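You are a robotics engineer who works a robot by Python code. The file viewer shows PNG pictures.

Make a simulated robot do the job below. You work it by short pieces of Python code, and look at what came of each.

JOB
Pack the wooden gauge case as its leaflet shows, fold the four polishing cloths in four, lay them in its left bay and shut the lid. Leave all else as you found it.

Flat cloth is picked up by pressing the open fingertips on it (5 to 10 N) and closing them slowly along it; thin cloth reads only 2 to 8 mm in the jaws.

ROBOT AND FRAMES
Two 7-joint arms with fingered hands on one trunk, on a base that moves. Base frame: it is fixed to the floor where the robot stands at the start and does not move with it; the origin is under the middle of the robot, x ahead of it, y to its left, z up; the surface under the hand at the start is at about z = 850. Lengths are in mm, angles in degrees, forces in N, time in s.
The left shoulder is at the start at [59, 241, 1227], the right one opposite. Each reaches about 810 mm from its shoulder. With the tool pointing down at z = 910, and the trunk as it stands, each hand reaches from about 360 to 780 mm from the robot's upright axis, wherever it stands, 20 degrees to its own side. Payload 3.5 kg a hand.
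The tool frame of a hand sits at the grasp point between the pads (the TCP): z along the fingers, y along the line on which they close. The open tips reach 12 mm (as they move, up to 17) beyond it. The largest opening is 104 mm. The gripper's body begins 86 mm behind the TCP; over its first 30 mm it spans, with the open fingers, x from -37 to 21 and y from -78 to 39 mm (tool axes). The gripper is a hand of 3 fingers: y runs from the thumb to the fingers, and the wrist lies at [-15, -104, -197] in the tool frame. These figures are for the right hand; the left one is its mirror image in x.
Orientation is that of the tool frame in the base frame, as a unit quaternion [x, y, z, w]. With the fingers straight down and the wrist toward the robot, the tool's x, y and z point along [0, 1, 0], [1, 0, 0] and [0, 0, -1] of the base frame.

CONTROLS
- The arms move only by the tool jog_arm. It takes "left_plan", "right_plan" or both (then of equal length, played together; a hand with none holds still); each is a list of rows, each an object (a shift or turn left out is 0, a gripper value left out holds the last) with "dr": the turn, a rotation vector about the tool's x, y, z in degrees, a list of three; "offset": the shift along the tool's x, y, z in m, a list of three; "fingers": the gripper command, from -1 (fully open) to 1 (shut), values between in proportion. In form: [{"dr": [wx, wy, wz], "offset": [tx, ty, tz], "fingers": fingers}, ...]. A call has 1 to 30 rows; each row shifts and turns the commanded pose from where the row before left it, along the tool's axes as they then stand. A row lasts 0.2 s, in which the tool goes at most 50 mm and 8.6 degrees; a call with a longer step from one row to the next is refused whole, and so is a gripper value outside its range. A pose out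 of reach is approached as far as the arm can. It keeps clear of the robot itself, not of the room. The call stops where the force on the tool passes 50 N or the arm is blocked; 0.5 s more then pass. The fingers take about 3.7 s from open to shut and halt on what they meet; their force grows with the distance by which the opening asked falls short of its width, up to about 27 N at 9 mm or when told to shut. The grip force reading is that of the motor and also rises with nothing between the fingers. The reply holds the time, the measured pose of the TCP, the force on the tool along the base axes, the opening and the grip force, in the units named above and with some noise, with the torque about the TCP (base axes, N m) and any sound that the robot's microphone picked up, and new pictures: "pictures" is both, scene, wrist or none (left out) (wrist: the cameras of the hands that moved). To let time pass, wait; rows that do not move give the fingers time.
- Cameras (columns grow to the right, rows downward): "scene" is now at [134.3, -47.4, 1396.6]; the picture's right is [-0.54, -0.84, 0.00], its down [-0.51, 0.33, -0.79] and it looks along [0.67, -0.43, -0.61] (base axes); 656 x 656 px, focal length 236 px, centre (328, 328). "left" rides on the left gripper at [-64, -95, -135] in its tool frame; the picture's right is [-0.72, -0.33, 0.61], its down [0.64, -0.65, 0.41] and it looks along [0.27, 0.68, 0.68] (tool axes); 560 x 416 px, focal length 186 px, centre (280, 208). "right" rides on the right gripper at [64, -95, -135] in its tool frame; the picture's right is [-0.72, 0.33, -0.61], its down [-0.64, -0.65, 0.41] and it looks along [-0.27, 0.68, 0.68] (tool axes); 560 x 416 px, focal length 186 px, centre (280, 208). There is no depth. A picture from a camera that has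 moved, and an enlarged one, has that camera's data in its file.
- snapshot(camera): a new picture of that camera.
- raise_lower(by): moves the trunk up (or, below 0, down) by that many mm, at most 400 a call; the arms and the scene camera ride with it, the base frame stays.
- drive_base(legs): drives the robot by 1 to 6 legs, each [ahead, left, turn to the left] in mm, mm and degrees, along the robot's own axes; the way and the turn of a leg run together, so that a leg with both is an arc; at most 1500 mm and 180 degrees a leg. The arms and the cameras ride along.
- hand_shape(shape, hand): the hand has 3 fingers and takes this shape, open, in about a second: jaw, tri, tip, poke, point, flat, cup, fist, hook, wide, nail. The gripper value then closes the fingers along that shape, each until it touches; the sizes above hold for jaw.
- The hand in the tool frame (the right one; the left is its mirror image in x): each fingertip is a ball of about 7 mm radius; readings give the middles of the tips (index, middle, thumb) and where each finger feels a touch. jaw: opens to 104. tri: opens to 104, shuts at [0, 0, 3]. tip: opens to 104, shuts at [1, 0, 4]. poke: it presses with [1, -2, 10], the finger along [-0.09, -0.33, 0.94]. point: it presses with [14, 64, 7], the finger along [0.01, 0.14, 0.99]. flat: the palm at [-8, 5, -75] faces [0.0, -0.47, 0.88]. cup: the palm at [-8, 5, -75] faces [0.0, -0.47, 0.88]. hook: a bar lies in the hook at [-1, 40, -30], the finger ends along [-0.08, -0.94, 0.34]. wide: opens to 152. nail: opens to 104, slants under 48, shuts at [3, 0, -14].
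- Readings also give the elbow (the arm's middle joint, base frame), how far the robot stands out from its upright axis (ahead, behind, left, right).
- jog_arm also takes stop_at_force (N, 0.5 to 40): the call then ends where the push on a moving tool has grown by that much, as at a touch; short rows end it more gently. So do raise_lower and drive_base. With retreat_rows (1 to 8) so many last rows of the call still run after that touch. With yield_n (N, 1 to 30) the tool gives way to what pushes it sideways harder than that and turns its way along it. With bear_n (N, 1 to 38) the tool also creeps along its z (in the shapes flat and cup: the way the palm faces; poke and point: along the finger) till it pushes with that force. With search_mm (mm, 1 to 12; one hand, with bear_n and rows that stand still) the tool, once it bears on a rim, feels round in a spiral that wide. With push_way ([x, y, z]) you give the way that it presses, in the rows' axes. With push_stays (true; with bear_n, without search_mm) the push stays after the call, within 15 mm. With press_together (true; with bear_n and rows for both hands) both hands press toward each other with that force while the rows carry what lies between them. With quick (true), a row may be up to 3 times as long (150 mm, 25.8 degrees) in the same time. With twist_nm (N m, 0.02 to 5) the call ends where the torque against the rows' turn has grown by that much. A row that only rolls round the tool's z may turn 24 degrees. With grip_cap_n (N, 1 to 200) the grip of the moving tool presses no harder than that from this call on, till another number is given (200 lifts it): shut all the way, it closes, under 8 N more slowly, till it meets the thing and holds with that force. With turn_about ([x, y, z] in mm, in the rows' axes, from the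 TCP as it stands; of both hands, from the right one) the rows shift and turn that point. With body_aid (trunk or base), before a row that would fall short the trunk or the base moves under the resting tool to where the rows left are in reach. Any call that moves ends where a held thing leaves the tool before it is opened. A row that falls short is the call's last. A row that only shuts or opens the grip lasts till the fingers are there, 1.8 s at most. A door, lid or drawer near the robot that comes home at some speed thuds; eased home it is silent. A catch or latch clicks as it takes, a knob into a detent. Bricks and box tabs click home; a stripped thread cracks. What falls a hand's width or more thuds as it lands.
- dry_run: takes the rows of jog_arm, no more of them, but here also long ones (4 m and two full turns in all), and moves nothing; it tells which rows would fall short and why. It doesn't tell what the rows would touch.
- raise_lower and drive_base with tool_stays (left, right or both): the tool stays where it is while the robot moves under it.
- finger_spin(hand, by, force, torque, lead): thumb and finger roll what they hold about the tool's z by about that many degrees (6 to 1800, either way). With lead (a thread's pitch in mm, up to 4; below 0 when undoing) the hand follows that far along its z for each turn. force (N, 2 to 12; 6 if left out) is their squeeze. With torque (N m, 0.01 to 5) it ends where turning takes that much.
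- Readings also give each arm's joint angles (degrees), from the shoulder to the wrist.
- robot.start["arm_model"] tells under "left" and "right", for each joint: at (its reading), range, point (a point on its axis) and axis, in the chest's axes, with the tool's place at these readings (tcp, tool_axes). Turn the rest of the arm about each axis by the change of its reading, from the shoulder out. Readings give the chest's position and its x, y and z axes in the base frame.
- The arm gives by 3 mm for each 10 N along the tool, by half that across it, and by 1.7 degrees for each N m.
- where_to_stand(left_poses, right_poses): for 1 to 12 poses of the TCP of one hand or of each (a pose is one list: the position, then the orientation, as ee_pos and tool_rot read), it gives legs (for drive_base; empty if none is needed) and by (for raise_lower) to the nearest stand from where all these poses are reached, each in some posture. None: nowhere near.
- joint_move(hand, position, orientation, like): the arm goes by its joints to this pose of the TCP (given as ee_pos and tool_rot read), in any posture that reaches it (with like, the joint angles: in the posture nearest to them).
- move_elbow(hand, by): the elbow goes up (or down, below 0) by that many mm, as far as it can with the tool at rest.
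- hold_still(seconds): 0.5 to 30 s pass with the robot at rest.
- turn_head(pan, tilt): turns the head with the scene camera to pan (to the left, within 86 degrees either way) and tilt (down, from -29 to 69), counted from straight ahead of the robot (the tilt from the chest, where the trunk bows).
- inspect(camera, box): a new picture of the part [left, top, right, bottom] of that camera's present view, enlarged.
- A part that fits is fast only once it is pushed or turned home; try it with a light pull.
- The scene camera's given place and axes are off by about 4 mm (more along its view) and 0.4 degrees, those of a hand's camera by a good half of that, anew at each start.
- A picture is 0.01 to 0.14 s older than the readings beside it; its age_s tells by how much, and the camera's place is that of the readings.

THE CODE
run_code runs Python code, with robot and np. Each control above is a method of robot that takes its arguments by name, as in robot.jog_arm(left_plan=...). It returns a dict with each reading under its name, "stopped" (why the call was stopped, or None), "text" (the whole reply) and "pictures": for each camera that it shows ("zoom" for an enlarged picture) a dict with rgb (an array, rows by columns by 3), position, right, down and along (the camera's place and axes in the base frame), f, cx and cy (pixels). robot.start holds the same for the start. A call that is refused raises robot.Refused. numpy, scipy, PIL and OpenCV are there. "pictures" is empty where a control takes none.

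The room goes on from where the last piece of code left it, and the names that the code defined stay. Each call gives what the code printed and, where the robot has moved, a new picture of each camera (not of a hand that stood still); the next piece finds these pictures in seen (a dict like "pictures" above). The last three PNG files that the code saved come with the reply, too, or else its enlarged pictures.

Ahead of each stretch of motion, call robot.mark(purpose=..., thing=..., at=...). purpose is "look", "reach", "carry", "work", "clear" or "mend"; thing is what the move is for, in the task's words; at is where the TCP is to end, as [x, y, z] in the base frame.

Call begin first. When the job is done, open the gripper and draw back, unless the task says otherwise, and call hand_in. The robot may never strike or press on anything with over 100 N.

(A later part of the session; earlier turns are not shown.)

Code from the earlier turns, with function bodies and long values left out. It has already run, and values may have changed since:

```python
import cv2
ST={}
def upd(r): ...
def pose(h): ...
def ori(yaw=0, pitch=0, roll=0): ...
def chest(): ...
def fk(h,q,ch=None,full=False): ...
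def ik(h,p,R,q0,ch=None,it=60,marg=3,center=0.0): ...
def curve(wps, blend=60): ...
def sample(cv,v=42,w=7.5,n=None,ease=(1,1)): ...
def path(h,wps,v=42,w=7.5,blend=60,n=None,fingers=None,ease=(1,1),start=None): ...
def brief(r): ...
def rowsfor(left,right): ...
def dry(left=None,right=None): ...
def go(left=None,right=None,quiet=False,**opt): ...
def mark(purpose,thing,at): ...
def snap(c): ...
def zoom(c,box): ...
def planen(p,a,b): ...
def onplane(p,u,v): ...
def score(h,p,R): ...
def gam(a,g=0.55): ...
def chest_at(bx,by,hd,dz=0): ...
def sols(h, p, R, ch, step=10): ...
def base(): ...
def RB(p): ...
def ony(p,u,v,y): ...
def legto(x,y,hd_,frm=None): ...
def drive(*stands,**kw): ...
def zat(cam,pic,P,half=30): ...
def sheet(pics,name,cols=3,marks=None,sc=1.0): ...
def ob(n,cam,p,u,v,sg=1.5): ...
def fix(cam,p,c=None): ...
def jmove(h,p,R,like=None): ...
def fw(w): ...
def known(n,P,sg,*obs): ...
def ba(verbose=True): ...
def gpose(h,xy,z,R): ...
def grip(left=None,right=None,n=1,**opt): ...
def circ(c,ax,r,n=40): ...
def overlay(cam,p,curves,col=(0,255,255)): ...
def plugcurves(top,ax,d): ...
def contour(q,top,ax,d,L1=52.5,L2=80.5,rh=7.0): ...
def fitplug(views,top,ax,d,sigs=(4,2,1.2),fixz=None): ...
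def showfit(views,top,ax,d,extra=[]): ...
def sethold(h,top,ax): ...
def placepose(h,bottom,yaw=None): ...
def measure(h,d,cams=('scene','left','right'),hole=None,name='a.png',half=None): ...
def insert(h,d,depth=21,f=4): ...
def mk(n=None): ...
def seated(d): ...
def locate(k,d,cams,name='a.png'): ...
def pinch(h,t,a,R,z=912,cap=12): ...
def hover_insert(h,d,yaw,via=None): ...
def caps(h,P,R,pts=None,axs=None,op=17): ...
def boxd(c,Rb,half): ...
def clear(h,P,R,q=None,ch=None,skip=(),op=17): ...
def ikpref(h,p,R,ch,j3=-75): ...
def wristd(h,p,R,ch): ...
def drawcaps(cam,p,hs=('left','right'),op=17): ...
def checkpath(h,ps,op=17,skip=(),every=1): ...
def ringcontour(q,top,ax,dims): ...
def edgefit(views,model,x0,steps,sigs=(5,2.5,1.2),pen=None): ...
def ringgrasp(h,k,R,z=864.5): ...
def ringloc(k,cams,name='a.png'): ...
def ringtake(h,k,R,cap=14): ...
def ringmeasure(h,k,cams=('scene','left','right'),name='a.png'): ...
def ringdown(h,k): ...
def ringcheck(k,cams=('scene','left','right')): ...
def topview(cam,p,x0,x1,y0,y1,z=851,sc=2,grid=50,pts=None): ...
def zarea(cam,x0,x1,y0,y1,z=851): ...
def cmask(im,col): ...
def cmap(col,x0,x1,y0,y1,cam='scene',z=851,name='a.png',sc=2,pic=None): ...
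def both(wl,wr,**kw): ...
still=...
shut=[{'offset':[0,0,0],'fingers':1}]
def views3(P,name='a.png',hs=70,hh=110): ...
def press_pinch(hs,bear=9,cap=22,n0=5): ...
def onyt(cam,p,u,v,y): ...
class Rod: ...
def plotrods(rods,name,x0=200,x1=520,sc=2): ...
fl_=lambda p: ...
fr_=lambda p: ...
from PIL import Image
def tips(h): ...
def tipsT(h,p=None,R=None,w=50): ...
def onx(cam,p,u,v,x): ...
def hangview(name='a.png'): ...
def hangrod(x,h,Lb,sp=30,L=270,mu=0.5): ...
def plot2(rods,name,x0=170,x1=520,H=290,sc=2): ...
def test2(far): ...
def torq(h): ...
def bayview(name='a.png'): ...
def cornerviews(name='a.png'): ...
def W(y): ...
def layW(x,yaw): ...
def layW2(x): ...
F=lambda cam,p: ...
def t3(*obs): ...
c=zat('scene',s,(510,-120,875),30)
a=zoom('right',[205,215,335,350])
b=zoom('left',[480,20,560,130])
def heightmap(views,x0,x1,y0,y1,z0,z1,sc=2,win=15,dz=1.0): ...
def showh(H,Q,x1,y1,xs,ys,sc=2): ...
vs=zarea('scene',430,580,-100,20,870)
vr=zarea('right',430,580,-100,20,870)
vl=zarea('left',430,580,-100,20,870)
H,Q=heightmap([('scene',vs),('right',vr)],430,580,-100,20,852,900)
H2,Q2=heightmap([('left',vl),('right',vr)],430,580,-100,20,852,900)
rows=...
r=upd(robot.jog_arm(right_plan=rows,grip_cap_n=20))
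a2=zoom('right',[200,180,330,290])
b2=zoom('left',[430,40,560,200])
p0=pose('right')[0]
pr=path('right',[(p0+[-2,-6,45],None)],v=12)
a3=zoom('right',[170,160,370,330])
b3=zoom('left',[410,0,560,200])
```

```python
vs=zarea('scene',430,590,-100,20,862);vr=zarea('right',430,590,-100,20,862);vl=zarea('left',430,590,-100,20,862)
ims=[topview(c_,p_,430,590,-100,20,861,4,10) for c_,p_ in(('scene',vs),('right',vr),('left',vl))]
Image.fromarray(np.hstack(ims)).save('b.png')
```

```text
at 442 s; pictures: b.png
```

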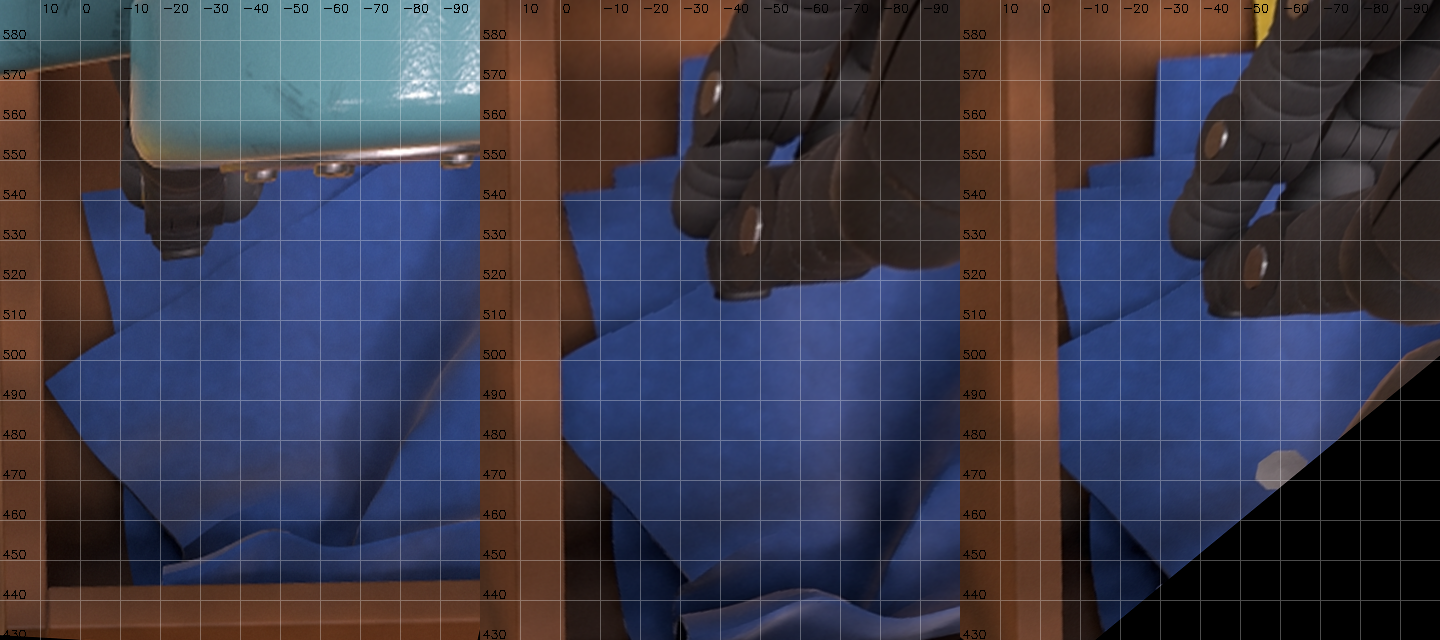

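```python
r=upd(robot.hand_shape(shape='tip',hand='right'));brief(r);print(r['right_fingertips'])
grip(right=fw(30));print(ST['right_fingertips'])
sheet([zoom('right',[170,130,400,330]),zoom('left',[400,0,560,200])],'a.png',2)
```

```text
t=443.2 stopped=None
L p=[499.  167.3 971.5] ori=[ 0.   0.1 -0.2] F=[-0.1  0.1 -0.1] w=33.4 gf=0.0 jaw q=[96, 34, -101, 114, 47, -74, 87]
R p=[501.6 -17.7 917.6] ori=[-7.9 -0.2  0.1] F=[ 0.4 -0.4 -0.4] w=96.5 gf=0.1 tip q=[87, 26, -101, 107, 40, -82, 100]
[[1.6, 55.3, 2.8], [-8.6, -5.2, -46.5], [0.6, -55.2, 2.6]]
t=445.1 stopped=None
L p=[499.  167.3 971.5] ori=[ 0.   0.1 -0.2] F=[-0.3 -0.   0.1] w=33.4 gf=0.1 jaw q=[96, 34, -101, 114, 47, -74, 87]
R p=[501.7 -17.8 917.6] ori=[-7.9 -0.2  0.1] F=[ 0.4 -0.5 -0.5] w=31.2 gf=0.0 tip q=[87, 26, -101, 107, 40, -82, 100]
left_mean force: [-0.12, 0.14, -0.02]
right_mean force: [0.36, -0.54, -0.47]
right joints allow a turn about the tool's z of: [110.0, -60.0]
[[0.6, 21.3, 3.0], [-9.0, -3.3, -47.2], [0.5, -22.0, 2.7]]
at 445 s; pictures: scene, right, a.png
```

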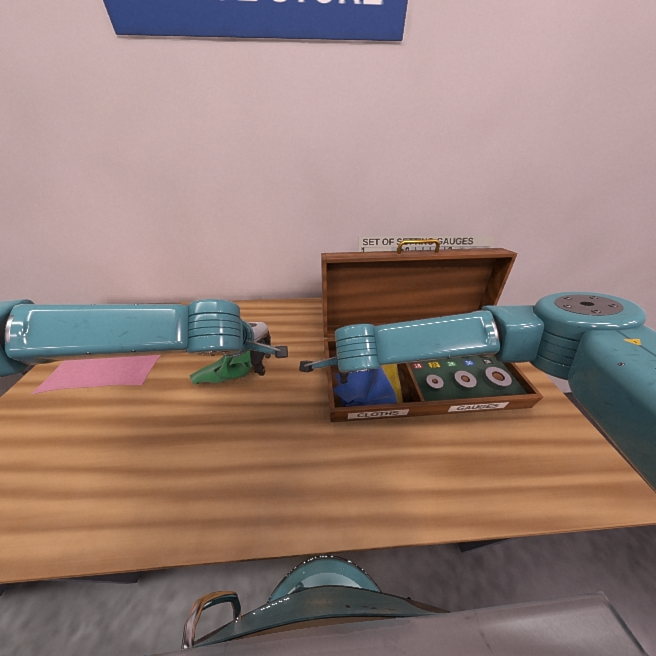

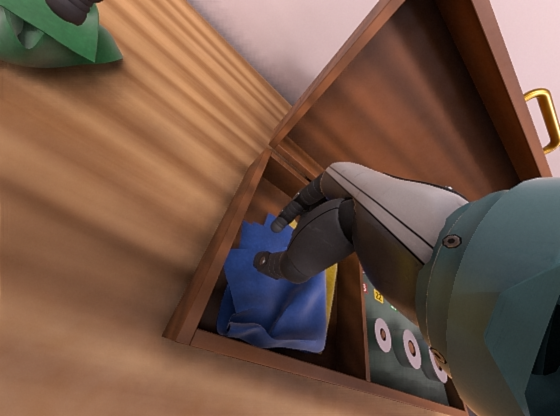

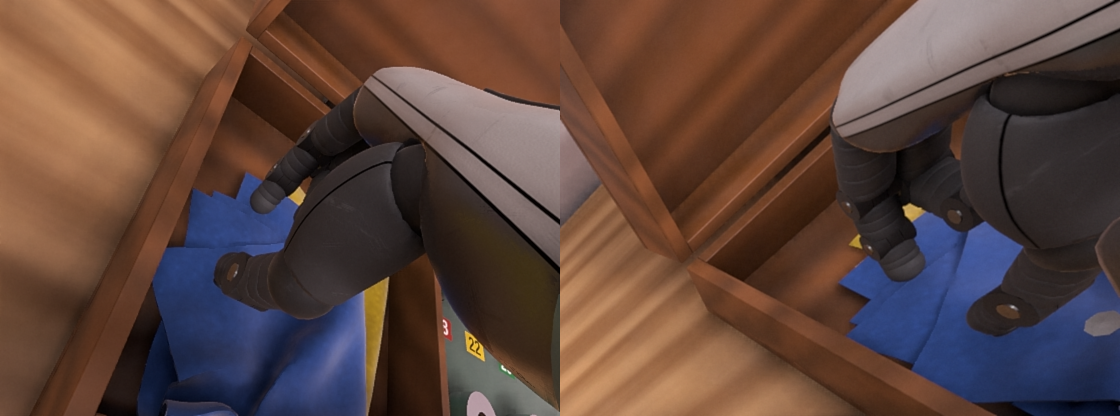

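```python
pr=path('right',[((490,-10,895),ori(0,0,15)),((490,-5,872),ori(0,0,15))],v=14,blend=10)
if dry(right=pr):
    go(right=pr)
    r=upd(robot.jog_arm(right_plan=still*4,bear_n=3));brief(r);print(r.get('right_touch'))
    a2=zoom('right',[200,180,330,290]);b2=zoom('left',[430,40,560,200]);s=fix('scene',snap('scene'))
    sheet([zat('scene',s,(490,-10,865),25),a2,b2],'a.png',3)
```

```text
6 rows: every row is in reach
t=446.7 stopped=None
L p=[498.9 167.4 971.5] ori=[ 0.   0.1 -0.2] F=[-0.1  0.4 -0.1] w=33.4 gf=0.2 jaw q=[96, 34, -101, 114, 47, -74, 87]
R p=[489.5  -5.  871.7] ori=[ 0.2  0.  15. ] F=[ 0.3 -0.2  1. ] w=29.6 gf=0.0 tip q=[78, 34, -102, 109, 28, -61, 102]
right joints allow a turn about the tool's z of: [120.0, -360.0]
t=447.7 stopped=None
L p=[498.8 167.3 971.6] ori=[ 0.   0.1 -0.2] F=[-0.2  0.1 -0.3] w=33.4 gf=0.0 jaw q=[96, 34, -101, 114, 47, -74, 87]
R p=[489.6  -4.9 870.8] ori=[ 0.2  0.  15. ] F=[ 0.7 -0.6  3.1] w=29.6 gf=0.1 tip q=[78, 34, -102, 109, 28, -61, 102]
left_mean force: [0.05, 0.26, -0.16]
right_mean force: [0.16, -0.48, 1.57]
right_touch: [-, -, [-5.9, -25.1, 10.9]]
right joints allow a turn about the tool's z of: [120.0, -360.0]
[None, None, [-5.9, -25.1, 10.9]]
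at 448 s; pictures: scene, right, a.png
```

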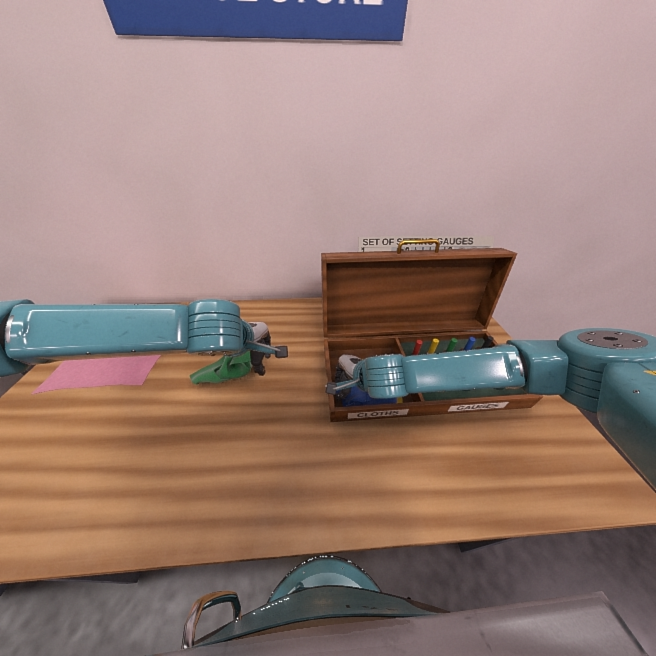

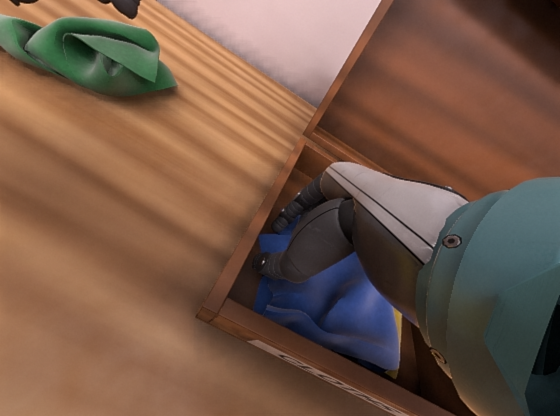

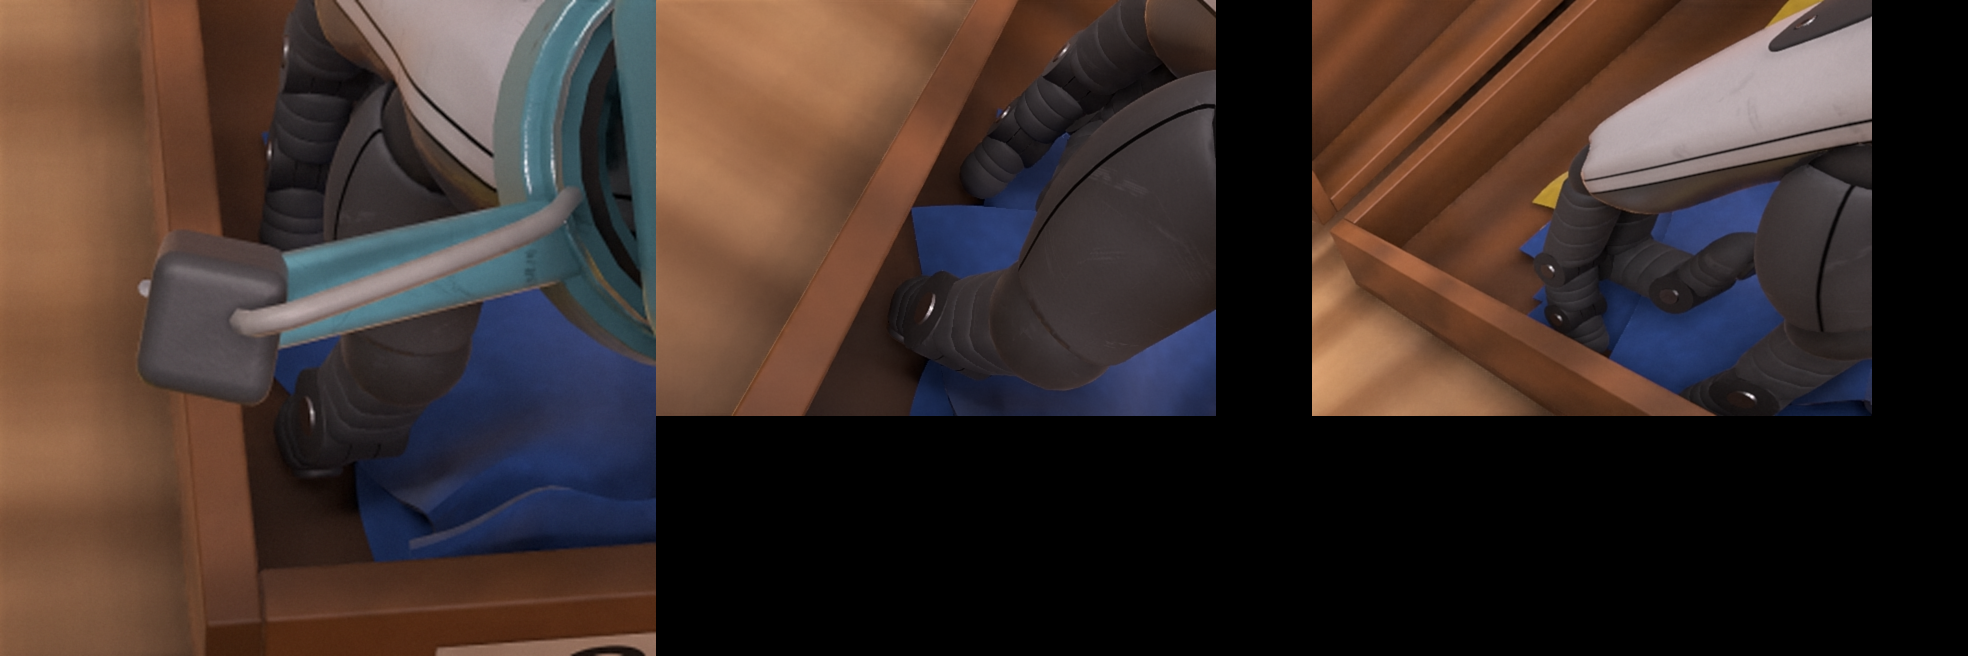

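```python
r=upd(robot.jog_arm(right_plan=[{'dr':[2.5,0,0]}]+still*2+shut+still,bear_n=4,grip_cap_n=14));brief(r);print(r['right_fingertips'])
a2=zoom('right',[200,180,330,290])
p0=pose('right')[0]
pr=path('right',[(p0+[0,-8,35],ori(0,0,12))],v=10)
go(right=pr)
a3=zoom('right',[170,160,370,330]);b3=zoom('left',[410,0,560,200])
sheet([a2,a3,b3],'a.png',3)
```

```text
t=453.7 stopped=None
L p=[498.8 167.4 971.6] ori=[ 0.   0.1 -0.2] F=[-0.2  0.2 -0.1] w=33.4 gf=0.1 jaw q=[96, 34, -101, 114, 47, -74, 87]
R p=[489.3  -4.2 870.9] ori=[ 0.5 -2.5 15.1] F=[0.1 0.9 2.5] w=0.0 gf=13.6 tip q=[79, 34, -102, 108, 32, -59, 100]
left_mean force: [0.07, 0.31, -0.23]
right_mean force: [0.71, -0.93, 3.68]
right joints allow a turn about the tool's z of: [130.0, -200.0]
[[2.6, 4.6, 4.6], [-9.0, -3.2, -53.7], [-1.2, -4.3, 4.1]]
t=455.3 stopped=None
L p=[499.  167.3 971.5] ori=[ 0.   0.1 -0.2] F=[ 0.1 -0.1  0. ] w=33.4 gf=0.0 jaw q=[96, 34, -101, 114, 47, -74, 87]
R p=[488.9 -12.  904.3] ori=[ 0.3 -0.1 12. ] F=[ 0.7 -0.1  0.1] w=0.0 gf=3.2 tip q=[82, 35, -100, 113, 33, -66, 98]
right joints allow a turn about the tool's z of: [110.0, -60.0]
at 455 s; pictures: scene, right, a.png
```

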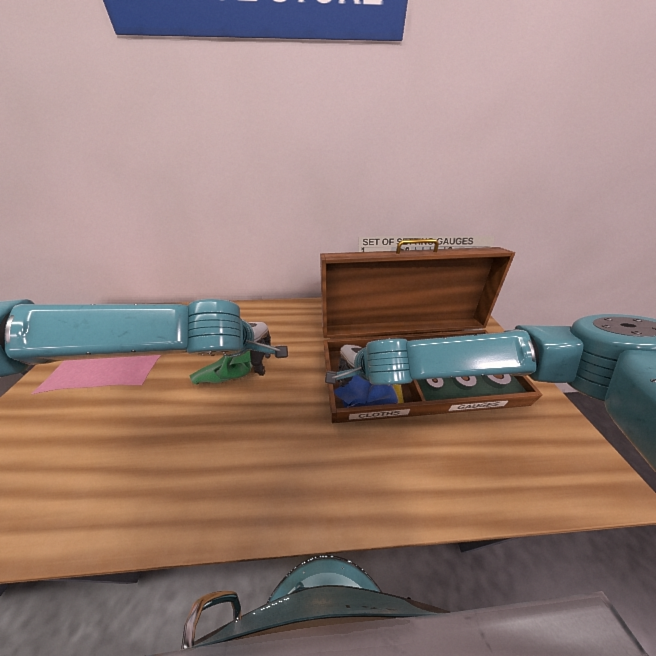

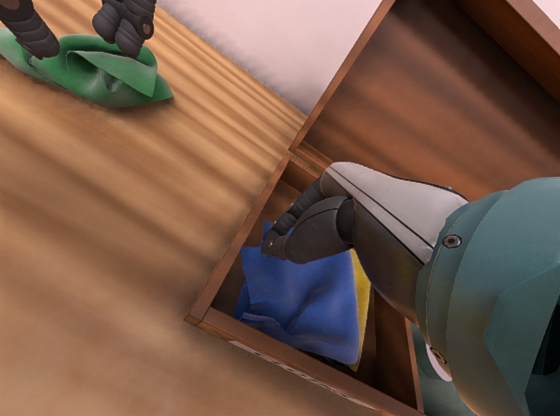

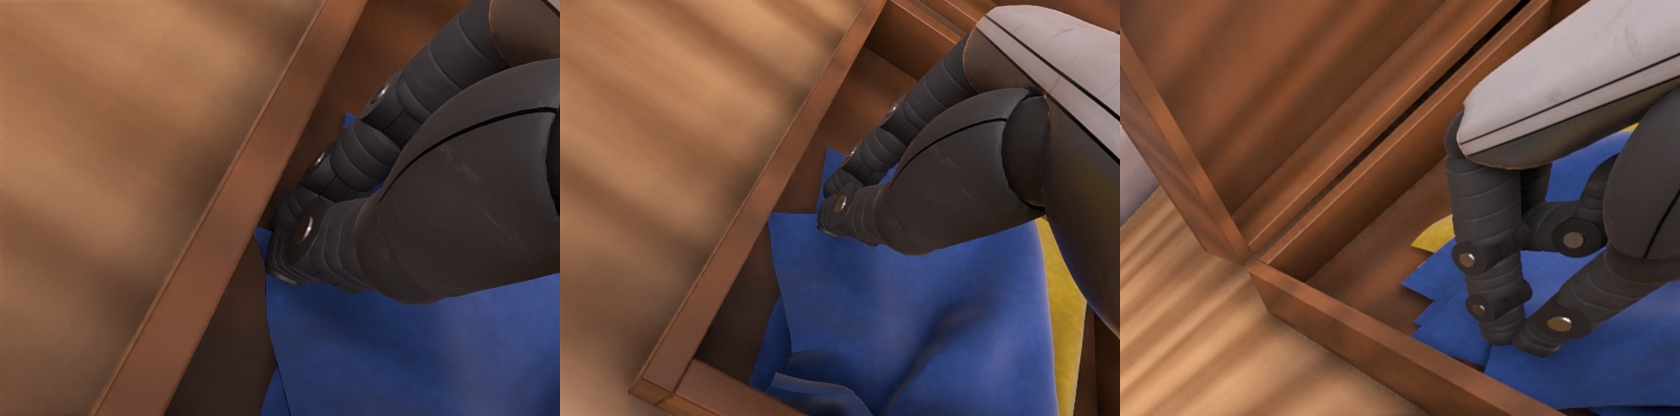

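```python
vs=zarea('scene',510,610,-180,-60,878);vl=zarea('left',510,610,-180,-60,878);vr=zarea('right',510,610,-180,-60,878)
ims=[topview(c_,p_,510,610,-180,-60,880,4,10) for c_,p_ in(('scene',vs),('right',vr),('left',vl))]
Image.fromarray(np.hstack(ims)).save('b.png')
# earlier, unobstructed views
ims=[topview(c_,p_,510,610,-180,-60,880,4,10) for c_,p_ in(('scene',c),('right',a),('left',b))]
Image.fromarray(np.hstack(ims)).save('c.png')
H,Q=heightmap([('scene',c),('left',b)],510,610,-180,-60,855,900,win=11)
showh(H,Q,610,-60,range(580,519,-10),range(-80,-161,-10))
```

```text
x\y     -80     -90    -100    -110    -120    -130    -140    -150    -160
 580  863/92  888/69  875/57  873/62  860/68  888/65  867/97  864/96  865/93
 570  872/81  891/63  867/51  855/52  881/87  876/82  873/86  862/80  865/73
 560  867/85  876/57  892/39  897/54  880/67  886/69  870/76  866/62  857/55
 550  887/51  879/43  870/73  895/75  856/57  900/49  865/47  894/66  878/73
 540  870/82  872/85  872/59  887/74  859/42  893/69  855/65  876/47  858/45
 530  867/93  867/79  871/77  890/86  874/64  890/52  876/40  863/11  859/00
 520  866/88  867/88  871/64  896/32  858/59  872/54  855/29  886/00  900/00
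at 455 s; pictures: b.png, c.png
```

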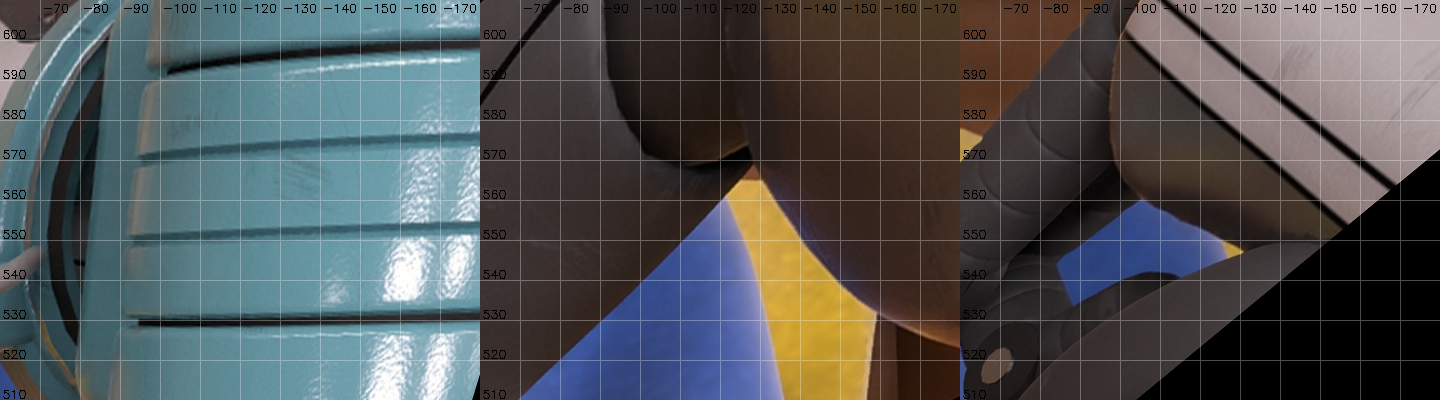

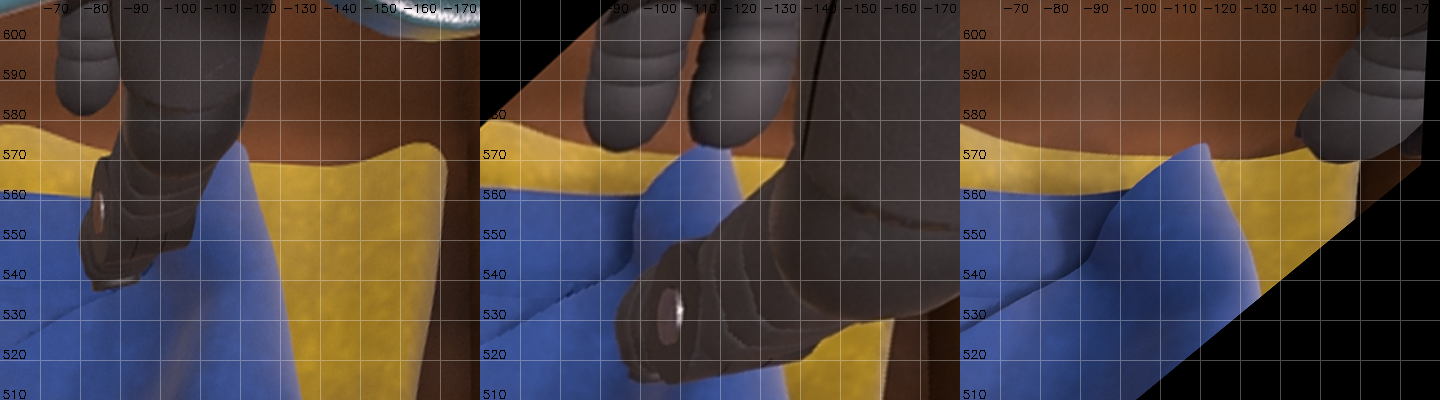

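```python
import inspect as _i
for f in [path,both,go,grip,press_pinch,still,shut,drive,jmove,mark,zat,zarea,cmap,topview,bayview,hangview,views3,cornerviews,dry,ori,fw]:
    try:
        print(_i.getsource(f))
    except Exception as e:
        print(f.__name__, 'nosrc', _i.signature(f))
print(base(), pose('left'), pose('right'))
```

```text
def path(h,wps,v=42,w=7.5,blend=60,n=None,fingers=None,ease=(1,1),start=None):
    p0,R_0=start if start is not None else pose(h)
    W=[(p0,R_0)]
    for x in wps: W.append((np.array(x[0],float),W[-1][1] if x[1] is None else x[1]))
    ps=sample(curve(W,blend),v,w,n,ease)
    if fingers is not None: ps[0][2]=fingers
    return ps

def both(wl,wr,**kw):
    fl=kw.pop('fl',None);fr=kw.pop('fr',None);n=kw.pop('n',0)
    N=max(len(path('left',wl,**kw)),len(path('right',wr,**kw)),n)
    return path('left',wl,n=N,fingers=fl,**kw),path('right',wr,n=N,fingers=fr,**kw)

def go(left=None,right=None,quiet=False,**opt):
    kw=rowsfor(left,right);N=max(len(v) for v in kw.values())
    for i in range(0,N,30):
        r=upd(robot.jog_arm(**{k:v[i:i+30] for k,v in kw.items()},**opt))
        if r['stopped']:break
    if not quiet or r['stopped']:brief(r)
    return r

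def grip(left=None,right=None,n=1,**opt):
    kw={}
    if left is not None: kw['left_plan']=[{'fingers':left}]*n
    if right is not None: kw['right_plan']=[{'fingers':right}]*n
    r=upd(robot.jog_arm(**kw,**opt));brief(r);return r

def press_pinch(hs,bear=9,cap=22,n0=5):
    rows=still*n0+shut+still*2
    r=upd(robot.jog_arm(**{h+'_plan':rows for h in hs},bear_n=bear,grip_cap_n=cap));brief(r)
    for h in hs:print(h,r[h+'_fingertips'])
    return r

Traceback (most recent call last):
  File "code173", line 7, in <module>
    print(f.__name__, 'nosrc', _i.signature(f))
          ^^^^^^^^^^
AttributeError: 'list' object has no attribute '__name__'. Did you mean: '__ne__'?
at 455 s; pictures: none, as the robot has not moved
```

```python
print(base(), pose('left'), pose('right'))
print(still,shut)
```

```text
(np.float64(-2.059972065013787), np.float64(50.65773894570663), 1.6000000000000014) (array([499. , 167.3, 971.5]), array([[-0.,  1.,  0.],
       [ 1.,  0., -0.],
       [-0.,  0., -1.]])) (array([488.9, -12. , 904.3]), array([[-0. ,  1. , -0. ],
       [ 1. ,  0. ,  0.2],
       [ 0.2, -0. , -1. ]]))
[{'offset': [0, 0, 0]}] [{'offset': [0, 0, 0], 'fingers': 1}]
at 455 s; pictures: none, as the robot has not moved
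```

```python
s=fix('scene',snap('scene'))
Image.fromarray(s['rgb']).save('a.png')
p1=zat('scene',s,(510,-80,880),55)
Image.fromarray(p1['rgb']).save('b.png')
sheet([snap('left'),snap('right')],'c.png',2)
```

```text
at 455 s; pictures: a.png, b.png, c.png
```

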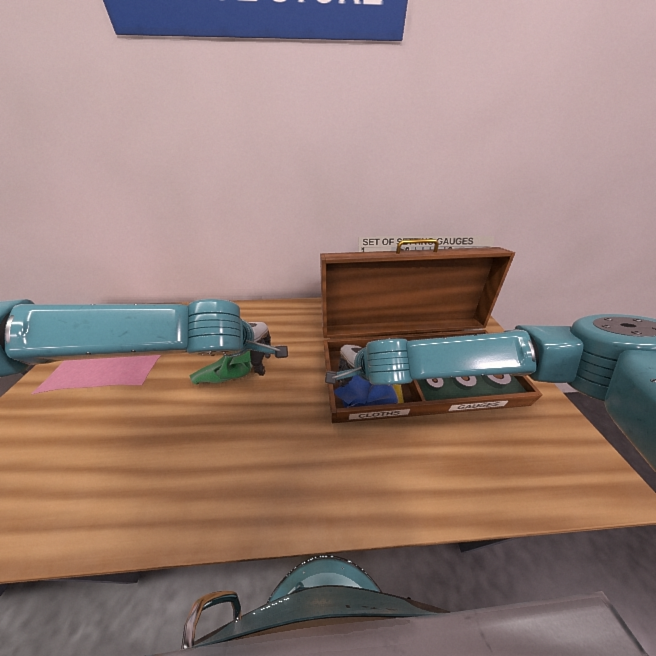

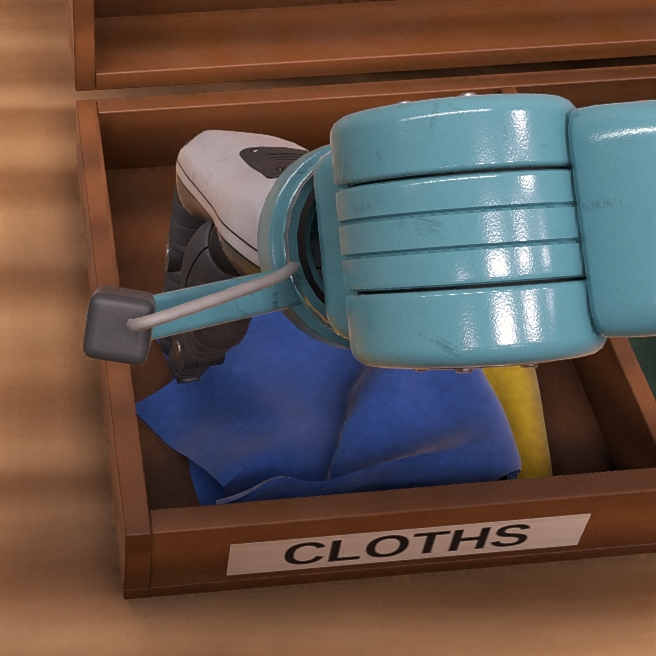

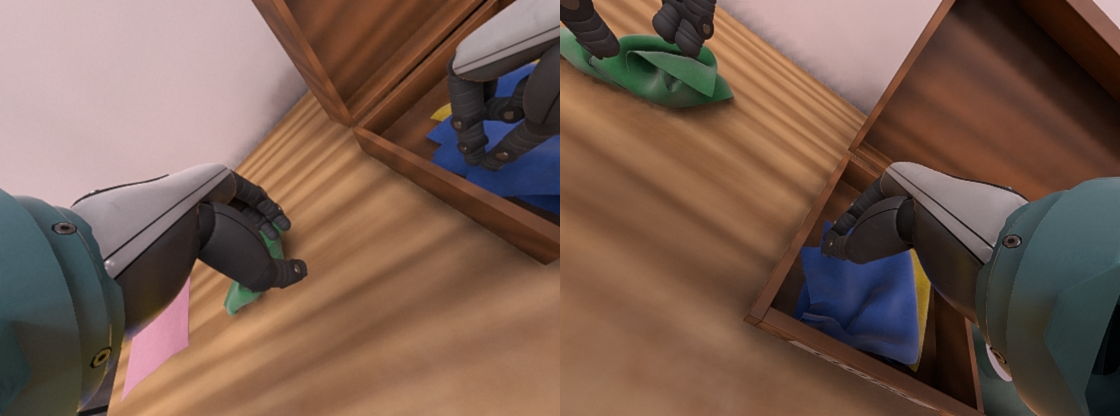

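```python
mark('mend','blue polishing cloth',(552,-108,955))
pr=path('right',[((500,-35,945),ori(15,0,5)),((545,-100,962),ori(80))],v=40,blend=40)
checkpath('right',pr,op=10,skip=[('index','case'),('thumb','case')])
if dry(right=pr):
    go(right=pr)
    r=upd(robot.hand_shape(shape='jaw',hand='right'));brief(r)
s=fix('scene',snap('scene'))
p1=zat('scene',s,(510,-80,880),50)
rp=fix('right',snap('right'));p2=zat('right',rp,(540,-90,880),70)
lp=fix('left',snap('left'));p3=zat('left',lp,(540,-90,880),45)
sheet([p1,p2,p3],'a.png',3)
```

```text
((25.9, 'fingers/case'), np.float64(0.2)) max ik err 0.2 [ 92.  41. -97.  79. 118. -54. -52.]
13 rows: every row is in reach
t=458.4 stopped=None
L p=[498.9 167.4 971.5] ori=[ 0.   0.1 -0.2] F=[-0.6  0.6 -0.4] w=33.4 gf=0.0 jaw q=[96, 34, -101, 114, 47, -74, 87]
R p=[544.5 -99.8 962.4] ori=[80.   0.3 -0.3] F=[-0.1 -0.   0. ] w=0.0 gf=2.7 tip q=[91, 42, -95, 80, 116, -54, -51]
right joints allow a turn about the tool's z of: [30.0, -60.0]
t=459.3 stopped=None
L p=[498.9 167.4 971.5] ori=[ 0.   0.1 -0.2] F=[-0.6  0.7 -0.4] w=33.4 gf=0.1 jaw q=[96, 34, -101, 114, 47, -74, 87]
R p=[544.6 -99.6 962.5] ori=[80.   0.2 -0.4] F=[ 0.2 -0.   0. ] w=95.0 gf=0.1 jaw q=[91, 42, -95, 80, 116, -54, -51]
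at 460 s; pictures: scene, right, a.png
```

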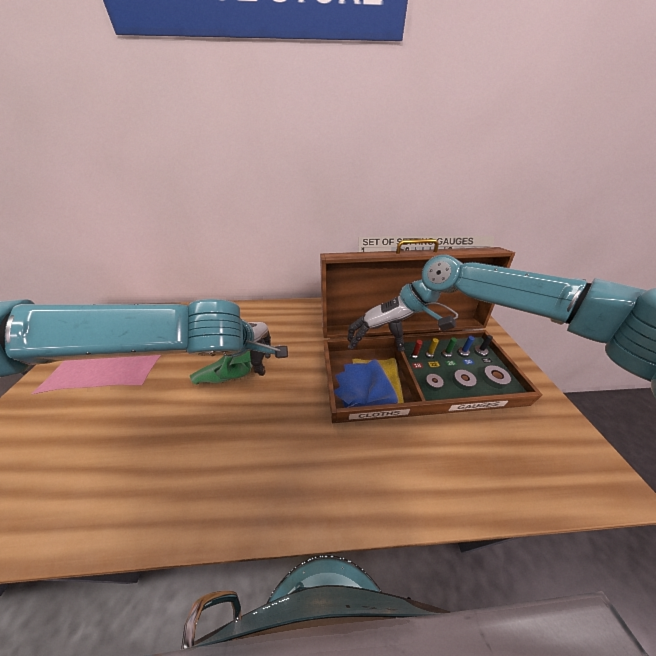

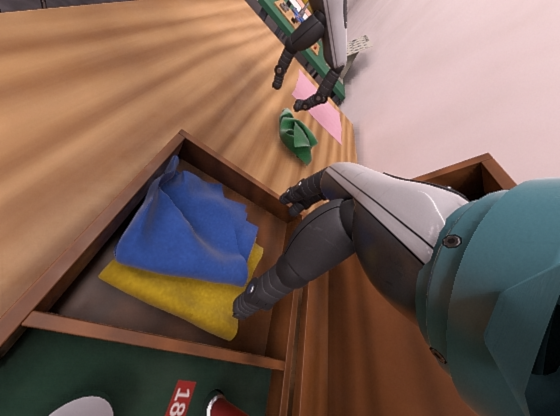

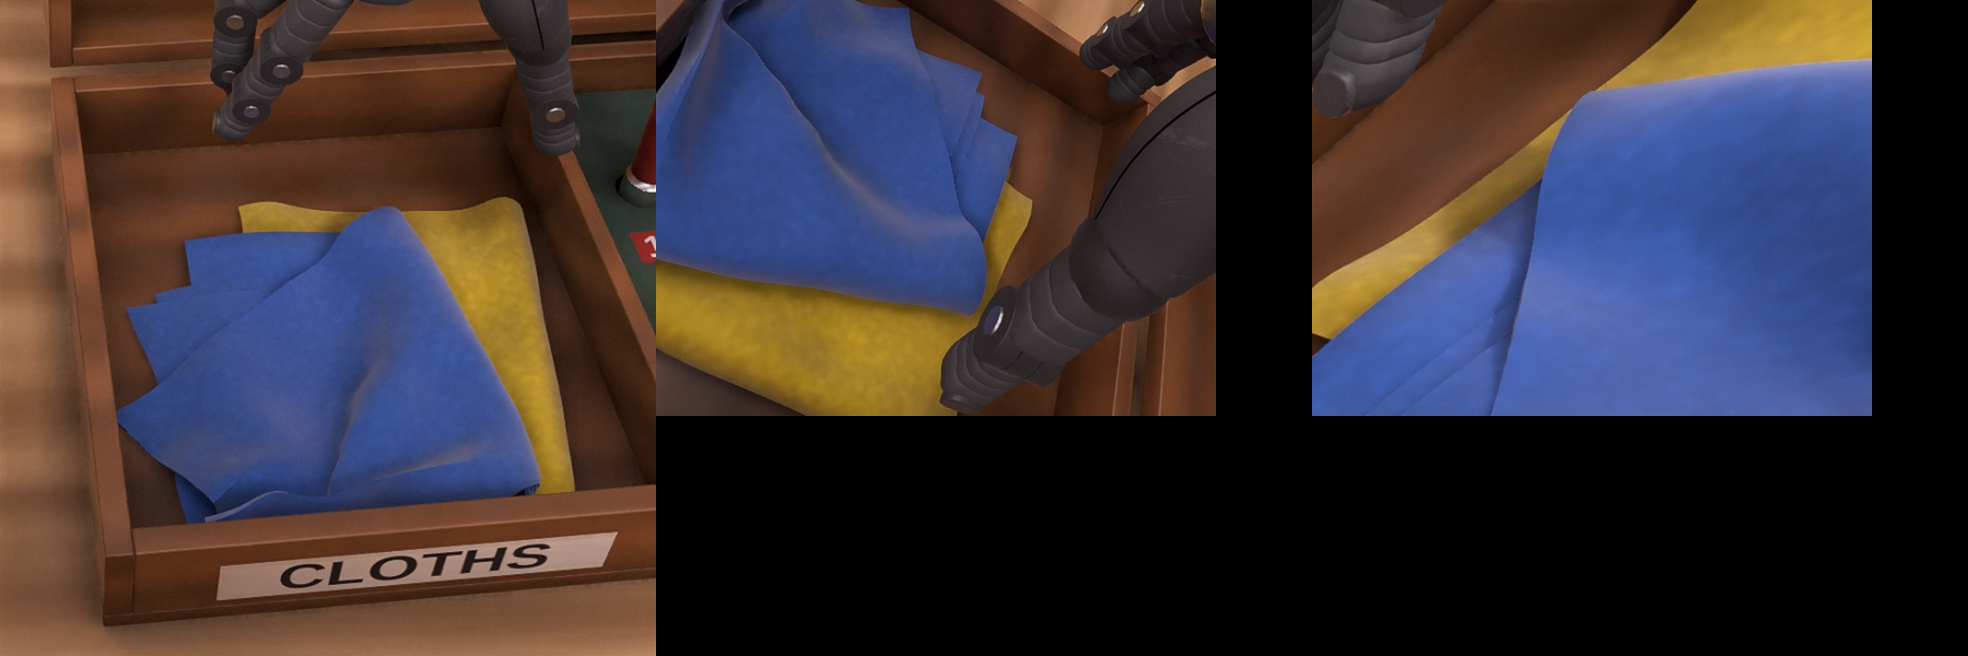

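```python
pa=zarea('scene',520,600,-160,-60,878);pb=zarea('right',520,600,-160,-60,878);pc=zarea('left',520,600,-160,-60,878)
H,Q=heightmap([('scene',pa),('right',pb)],520,600,-160,-60,856,900)
showh(H,Q,600,-60,range(585,525,-8),range(-70,-155,-8))
sheet([pa,pb,pc],'a.png',3)
```

```text
x\y     -70     -78     -86     -94    -102    -110    -118    -126    -134    -142    -150
 585  857/55  856/57  861/71  885/47  900/27  858/70  877/47  885/50  863/21  898/26  889/12
 577  859/71  858/67  871/56  900/32  877/74  896/38  897/70  861/55  892/52  898/32  900/27
 569  861/43  880/25  858/54  890/31  895/64  870/40  900/58  875/48  899/54  860/49  889/46
 561  899/63  871/38  879/44  894/53  886/66  887/50  889/40  877/70  884/72  890/63  896/81
 553  900/80  880/67  880/88  877/61  895/74  864/43  894/60  865/51  880/55  895/61  900/83
 545  892/42  889/58  883/76  862/46  900/52  894/48  867/36  866/47  885/66  856/42  856/48
 537  873/32  896/65  872/52  889/59  898/37  886/18  900/31  867/41  868/60  866/44  900/53
 529  887/63  900/69  887/45  859/49  864/31  886/20  878/54  879/48  868/67  869/55  895/39
at 460 s; pictures: a.png
```

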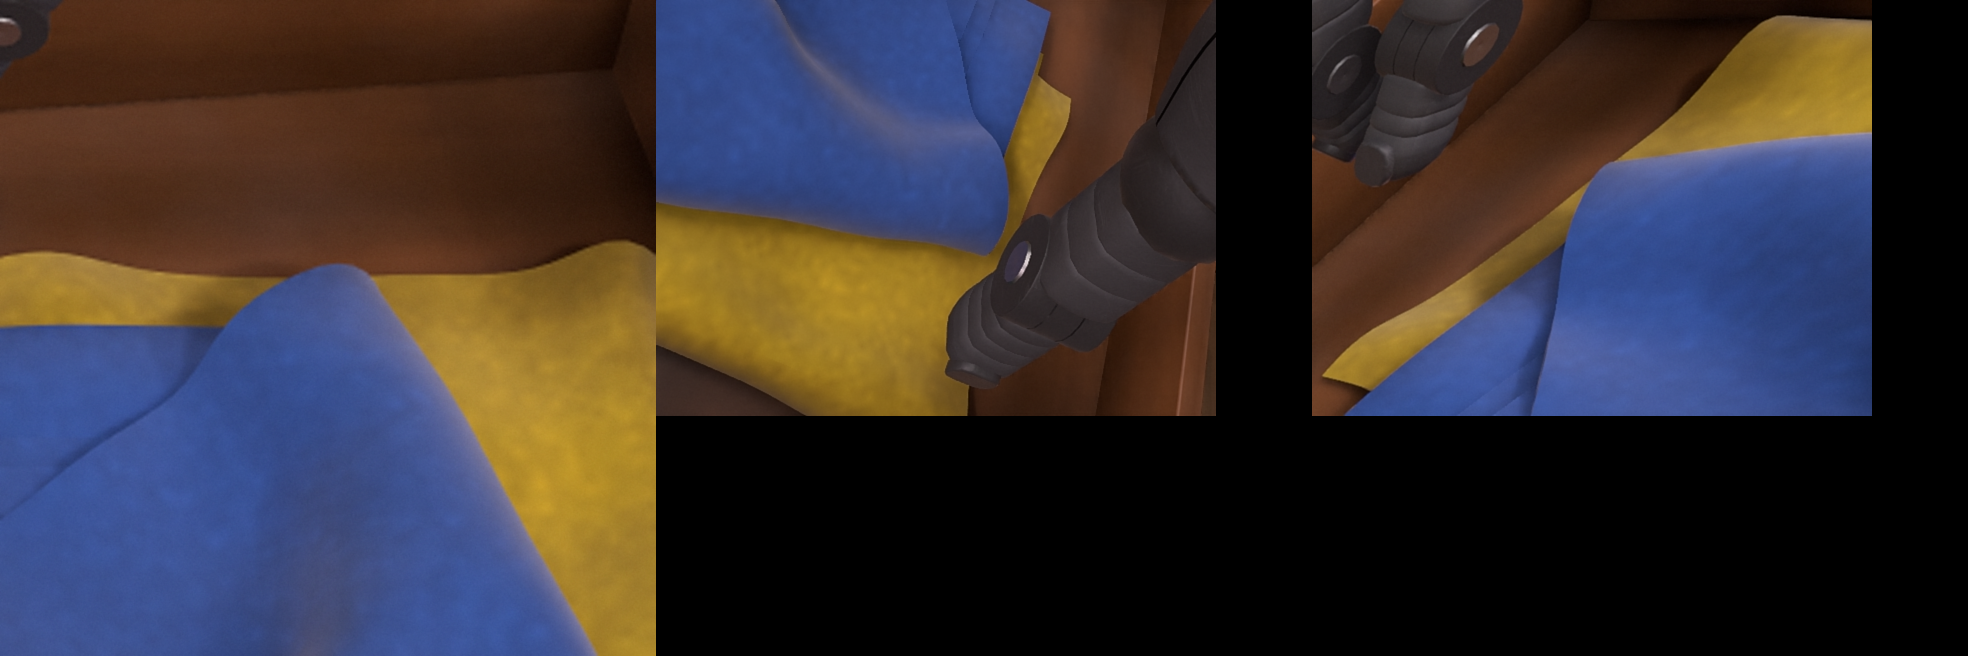

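```python
def curve_match(ca,pa_,A,cb,pb_,Bc):
    Bc=np.array(Bc,float);t=np.linspace(0,len(Bc)-1,120);Bi=np.c_[np.interp(t,range(len(Bc)),Bc[:,0]),np.interp(t,range(len(Bc)),Bc[:,1])]
    for u,v in A:
        res=[t3((ca,pa_,u,v),(cb,pb_,a,b)) for a,b in Bi]
        k=int(np.argmin([np.max(np.abs(e)) for _,e in res]));print((u,v),np.round(res[k][0],1),np.round(res[k][1],1),np.round(Bi[k]))
curve_match('scene',pa,[(100,440),(180,385),(225,325),(290,275),(340,264),(375,280)],'right',pb,[(300,20),(308,80),(318,118),(345,150),(352,200),(340,250)])
print()
curve_match('scene',pa,[(100,440),(180,385),(225,325),(290,275),(340,264),(375,280)],'left',pc,[(218,410),(238,320),(245,290),(253,230),(280,178),(300,163),(330,159)])
```

```text
(100, 440) [530.8 -65.2 888. ] [0.4 0.4] [300.  23.]
(180, 385) [544.8 -81.8 883. ] [0. 0.] [311.  91.]
(225, 325) [557.7 -91.9 882.6] [0. 0.] [334. 137.]
(290, 275) [ 554.2 -100.3  899.1] [0.1 0.1] [342. 147.]
(340, 264) [ 544.2 -104.7  913.3] [0. 0.] [333. 136.]
(375, 280) [512.  -98.3 947.9] [0.2 0.2] [300.  20.]

(100, 440) [542.2 -68.8 872.3] [0.2 0.2] [229. 360.]
(180, 385) [553.7 -84.6 871.7] [0.1 0.1] [242. 302.]
(225, 325) [560.2 -92.8 879.5] [0. 0.] [251. 247.]
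(290, 275) [ 566.  -104.5  885.1] [0. 0.] [275. 187.]
(340, 264) [ 571.1 -114.9  880.4] [0.5 0.5] [293. 168.]
(375, 280) [ 582.4 -126.1  863.1] [0. 0.] [277. 184.]
at 460 s; pictures: none, as the robot has not moved
```

```python
mark('mend','blue polishing cloth',(557,-108,885))
pr=path('right',[((555,-107,935),ori(80)),((557,-108,884.5),ori(80))],v=14,blend=20,fingers=fw(40),n=9)
go(right=pr,stop_at_force=4)
s=fix('scene',snap('scene'))
p1=zat('scene',s,(550,-100,885),30)
rp=fix('right',snap('right'));p2=zat('right',rp,(550,-105,880),50)
lp=fix('left',snap('left'));p3=zat('left',lp,(550,-105,885),30)
sheet([p1,p2,p3],'a.png',3)
```

```text
t=463.3 stopped=None
L p=[498.9 167.4 971.5] ori=[ 0.   0.1 -0.2] F=[-0.3  0.5 -0.3] w=33.4 gf=0.1 jaw q=[96, 34, -101, 114, 47, -74, 87]
R p=[ 557.1 -108.5  884.1] ori=[80.  -0.3  0.2] F=[ 0.4 -0.4  0.4] w=41.0 gf=0.1 jaw q=[82, 37, -95, 68, 118, -51, -62]
right joints allow a turn about the tool's z of: [20.0, -40.0]
at 463 s; pictures: scene, right, a.png
```

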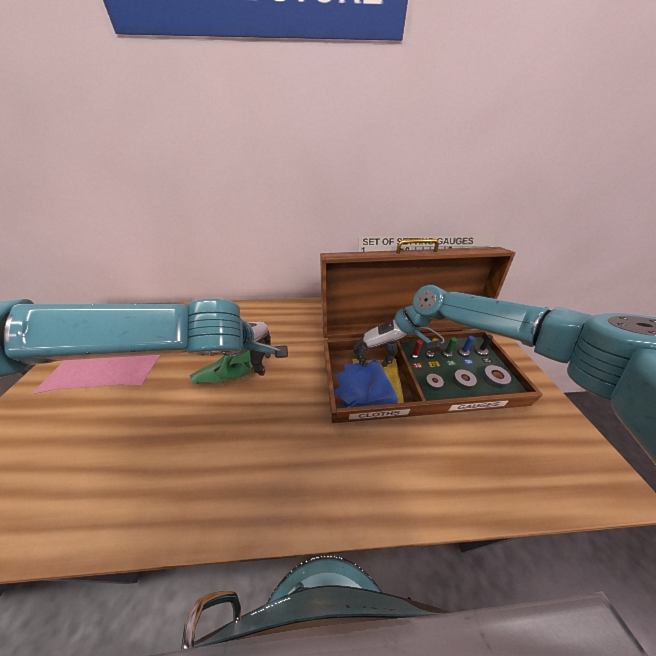

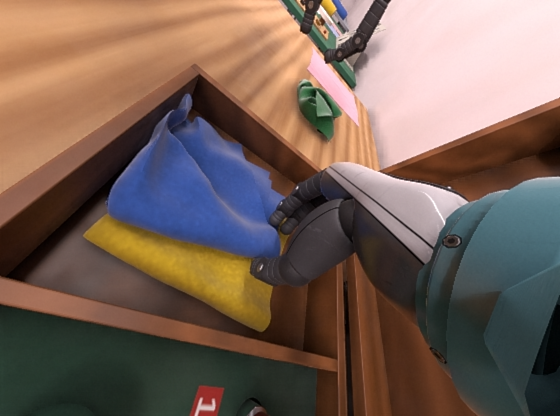

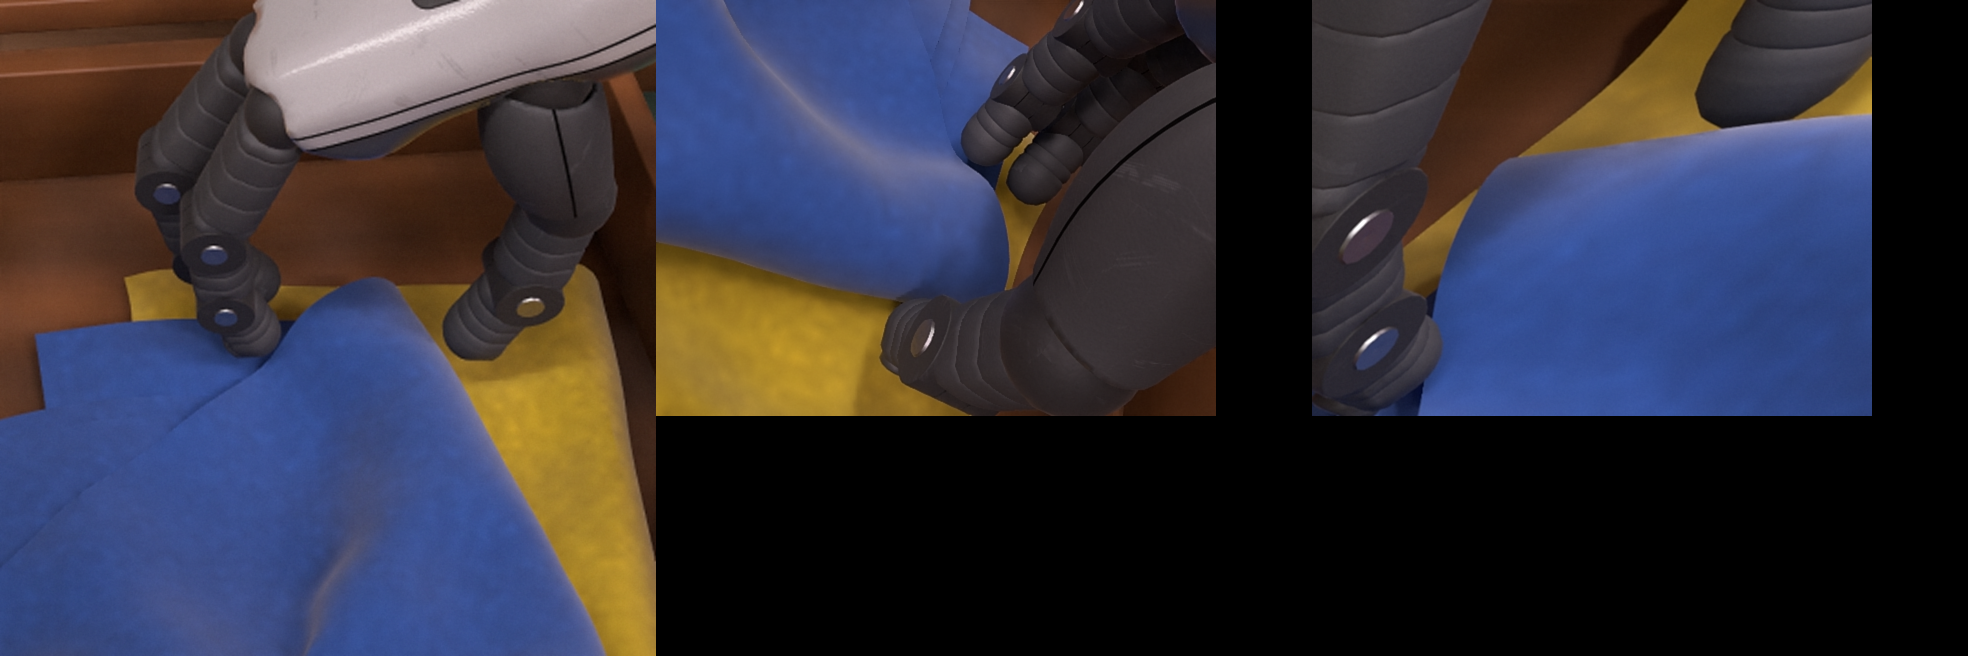

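```python
pr=path('right',[((550,-109,885),ori(80))],n=1)
kw=rowsfor(None,pr);kw['right_plan']+=shut+still
r=upd(robot.jog_arm(**kw,grip_cap_n=16));brief(r)
go(right=path('right',[((545,-108,935),ori(80))],v=14))
s=fix('scene',snap('scene'))
p1=zat('scene',s,(520,-90,900),45)
rp=fix('right',snap('right'));p2=zat('right',rp,(530,-105,900),90)
lp=fix('left',snap('left'));p3=zat('left',lp,(540,-105,910),50)
sheet([p1,p2,p3],'a.png',3)
```

```text
t=466.3 stopped=None
L p=[498.9 167.4 971.5] ori=[ 0.   0.1 -0.2] F=[ 0.2  0.8 -0.2] w=33.4 gf=0.0 jaw q=[96, 34, -101, 114, 47, -74, 87]
R p=[ 549.8 -109.6  885.5] ori=[80.   0.2  0.2] F=[ 1.3 -0.5 -0.1] w=0.0 gf=16.2 jaw q=[82, 38, -95, 71, 117, -50, -61]
left_mean force: [0.34, 0.75, -0.12]
right_mean force: [0.86, -0.59, -0.12]
right joints allow a turn about the tool's z of: [20.0, -50.0]
t=467.6 stopped=None
L p=[499.  167.4 971.4] ori=[ 0.   0.1 -0.2] F=[ 0.1  0.8 -0.1] w=33.4 gf=0.1 jaw q=[96, 34, -101, 114, 47, -74, 87]
R p=[ 545.3 -108.3  934.6] ori=[79.9 -0.3 -0.1] F=[ 0.3 -0.2 -0.4] w=0.0 gf=16.7 jaw q=[89, 41, -97, 78, 117, -52, -54]
right joints allow a turn about the tool's z of: [30.0, -60.0]
at 468 s; pictures: scene, right, a.png
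```

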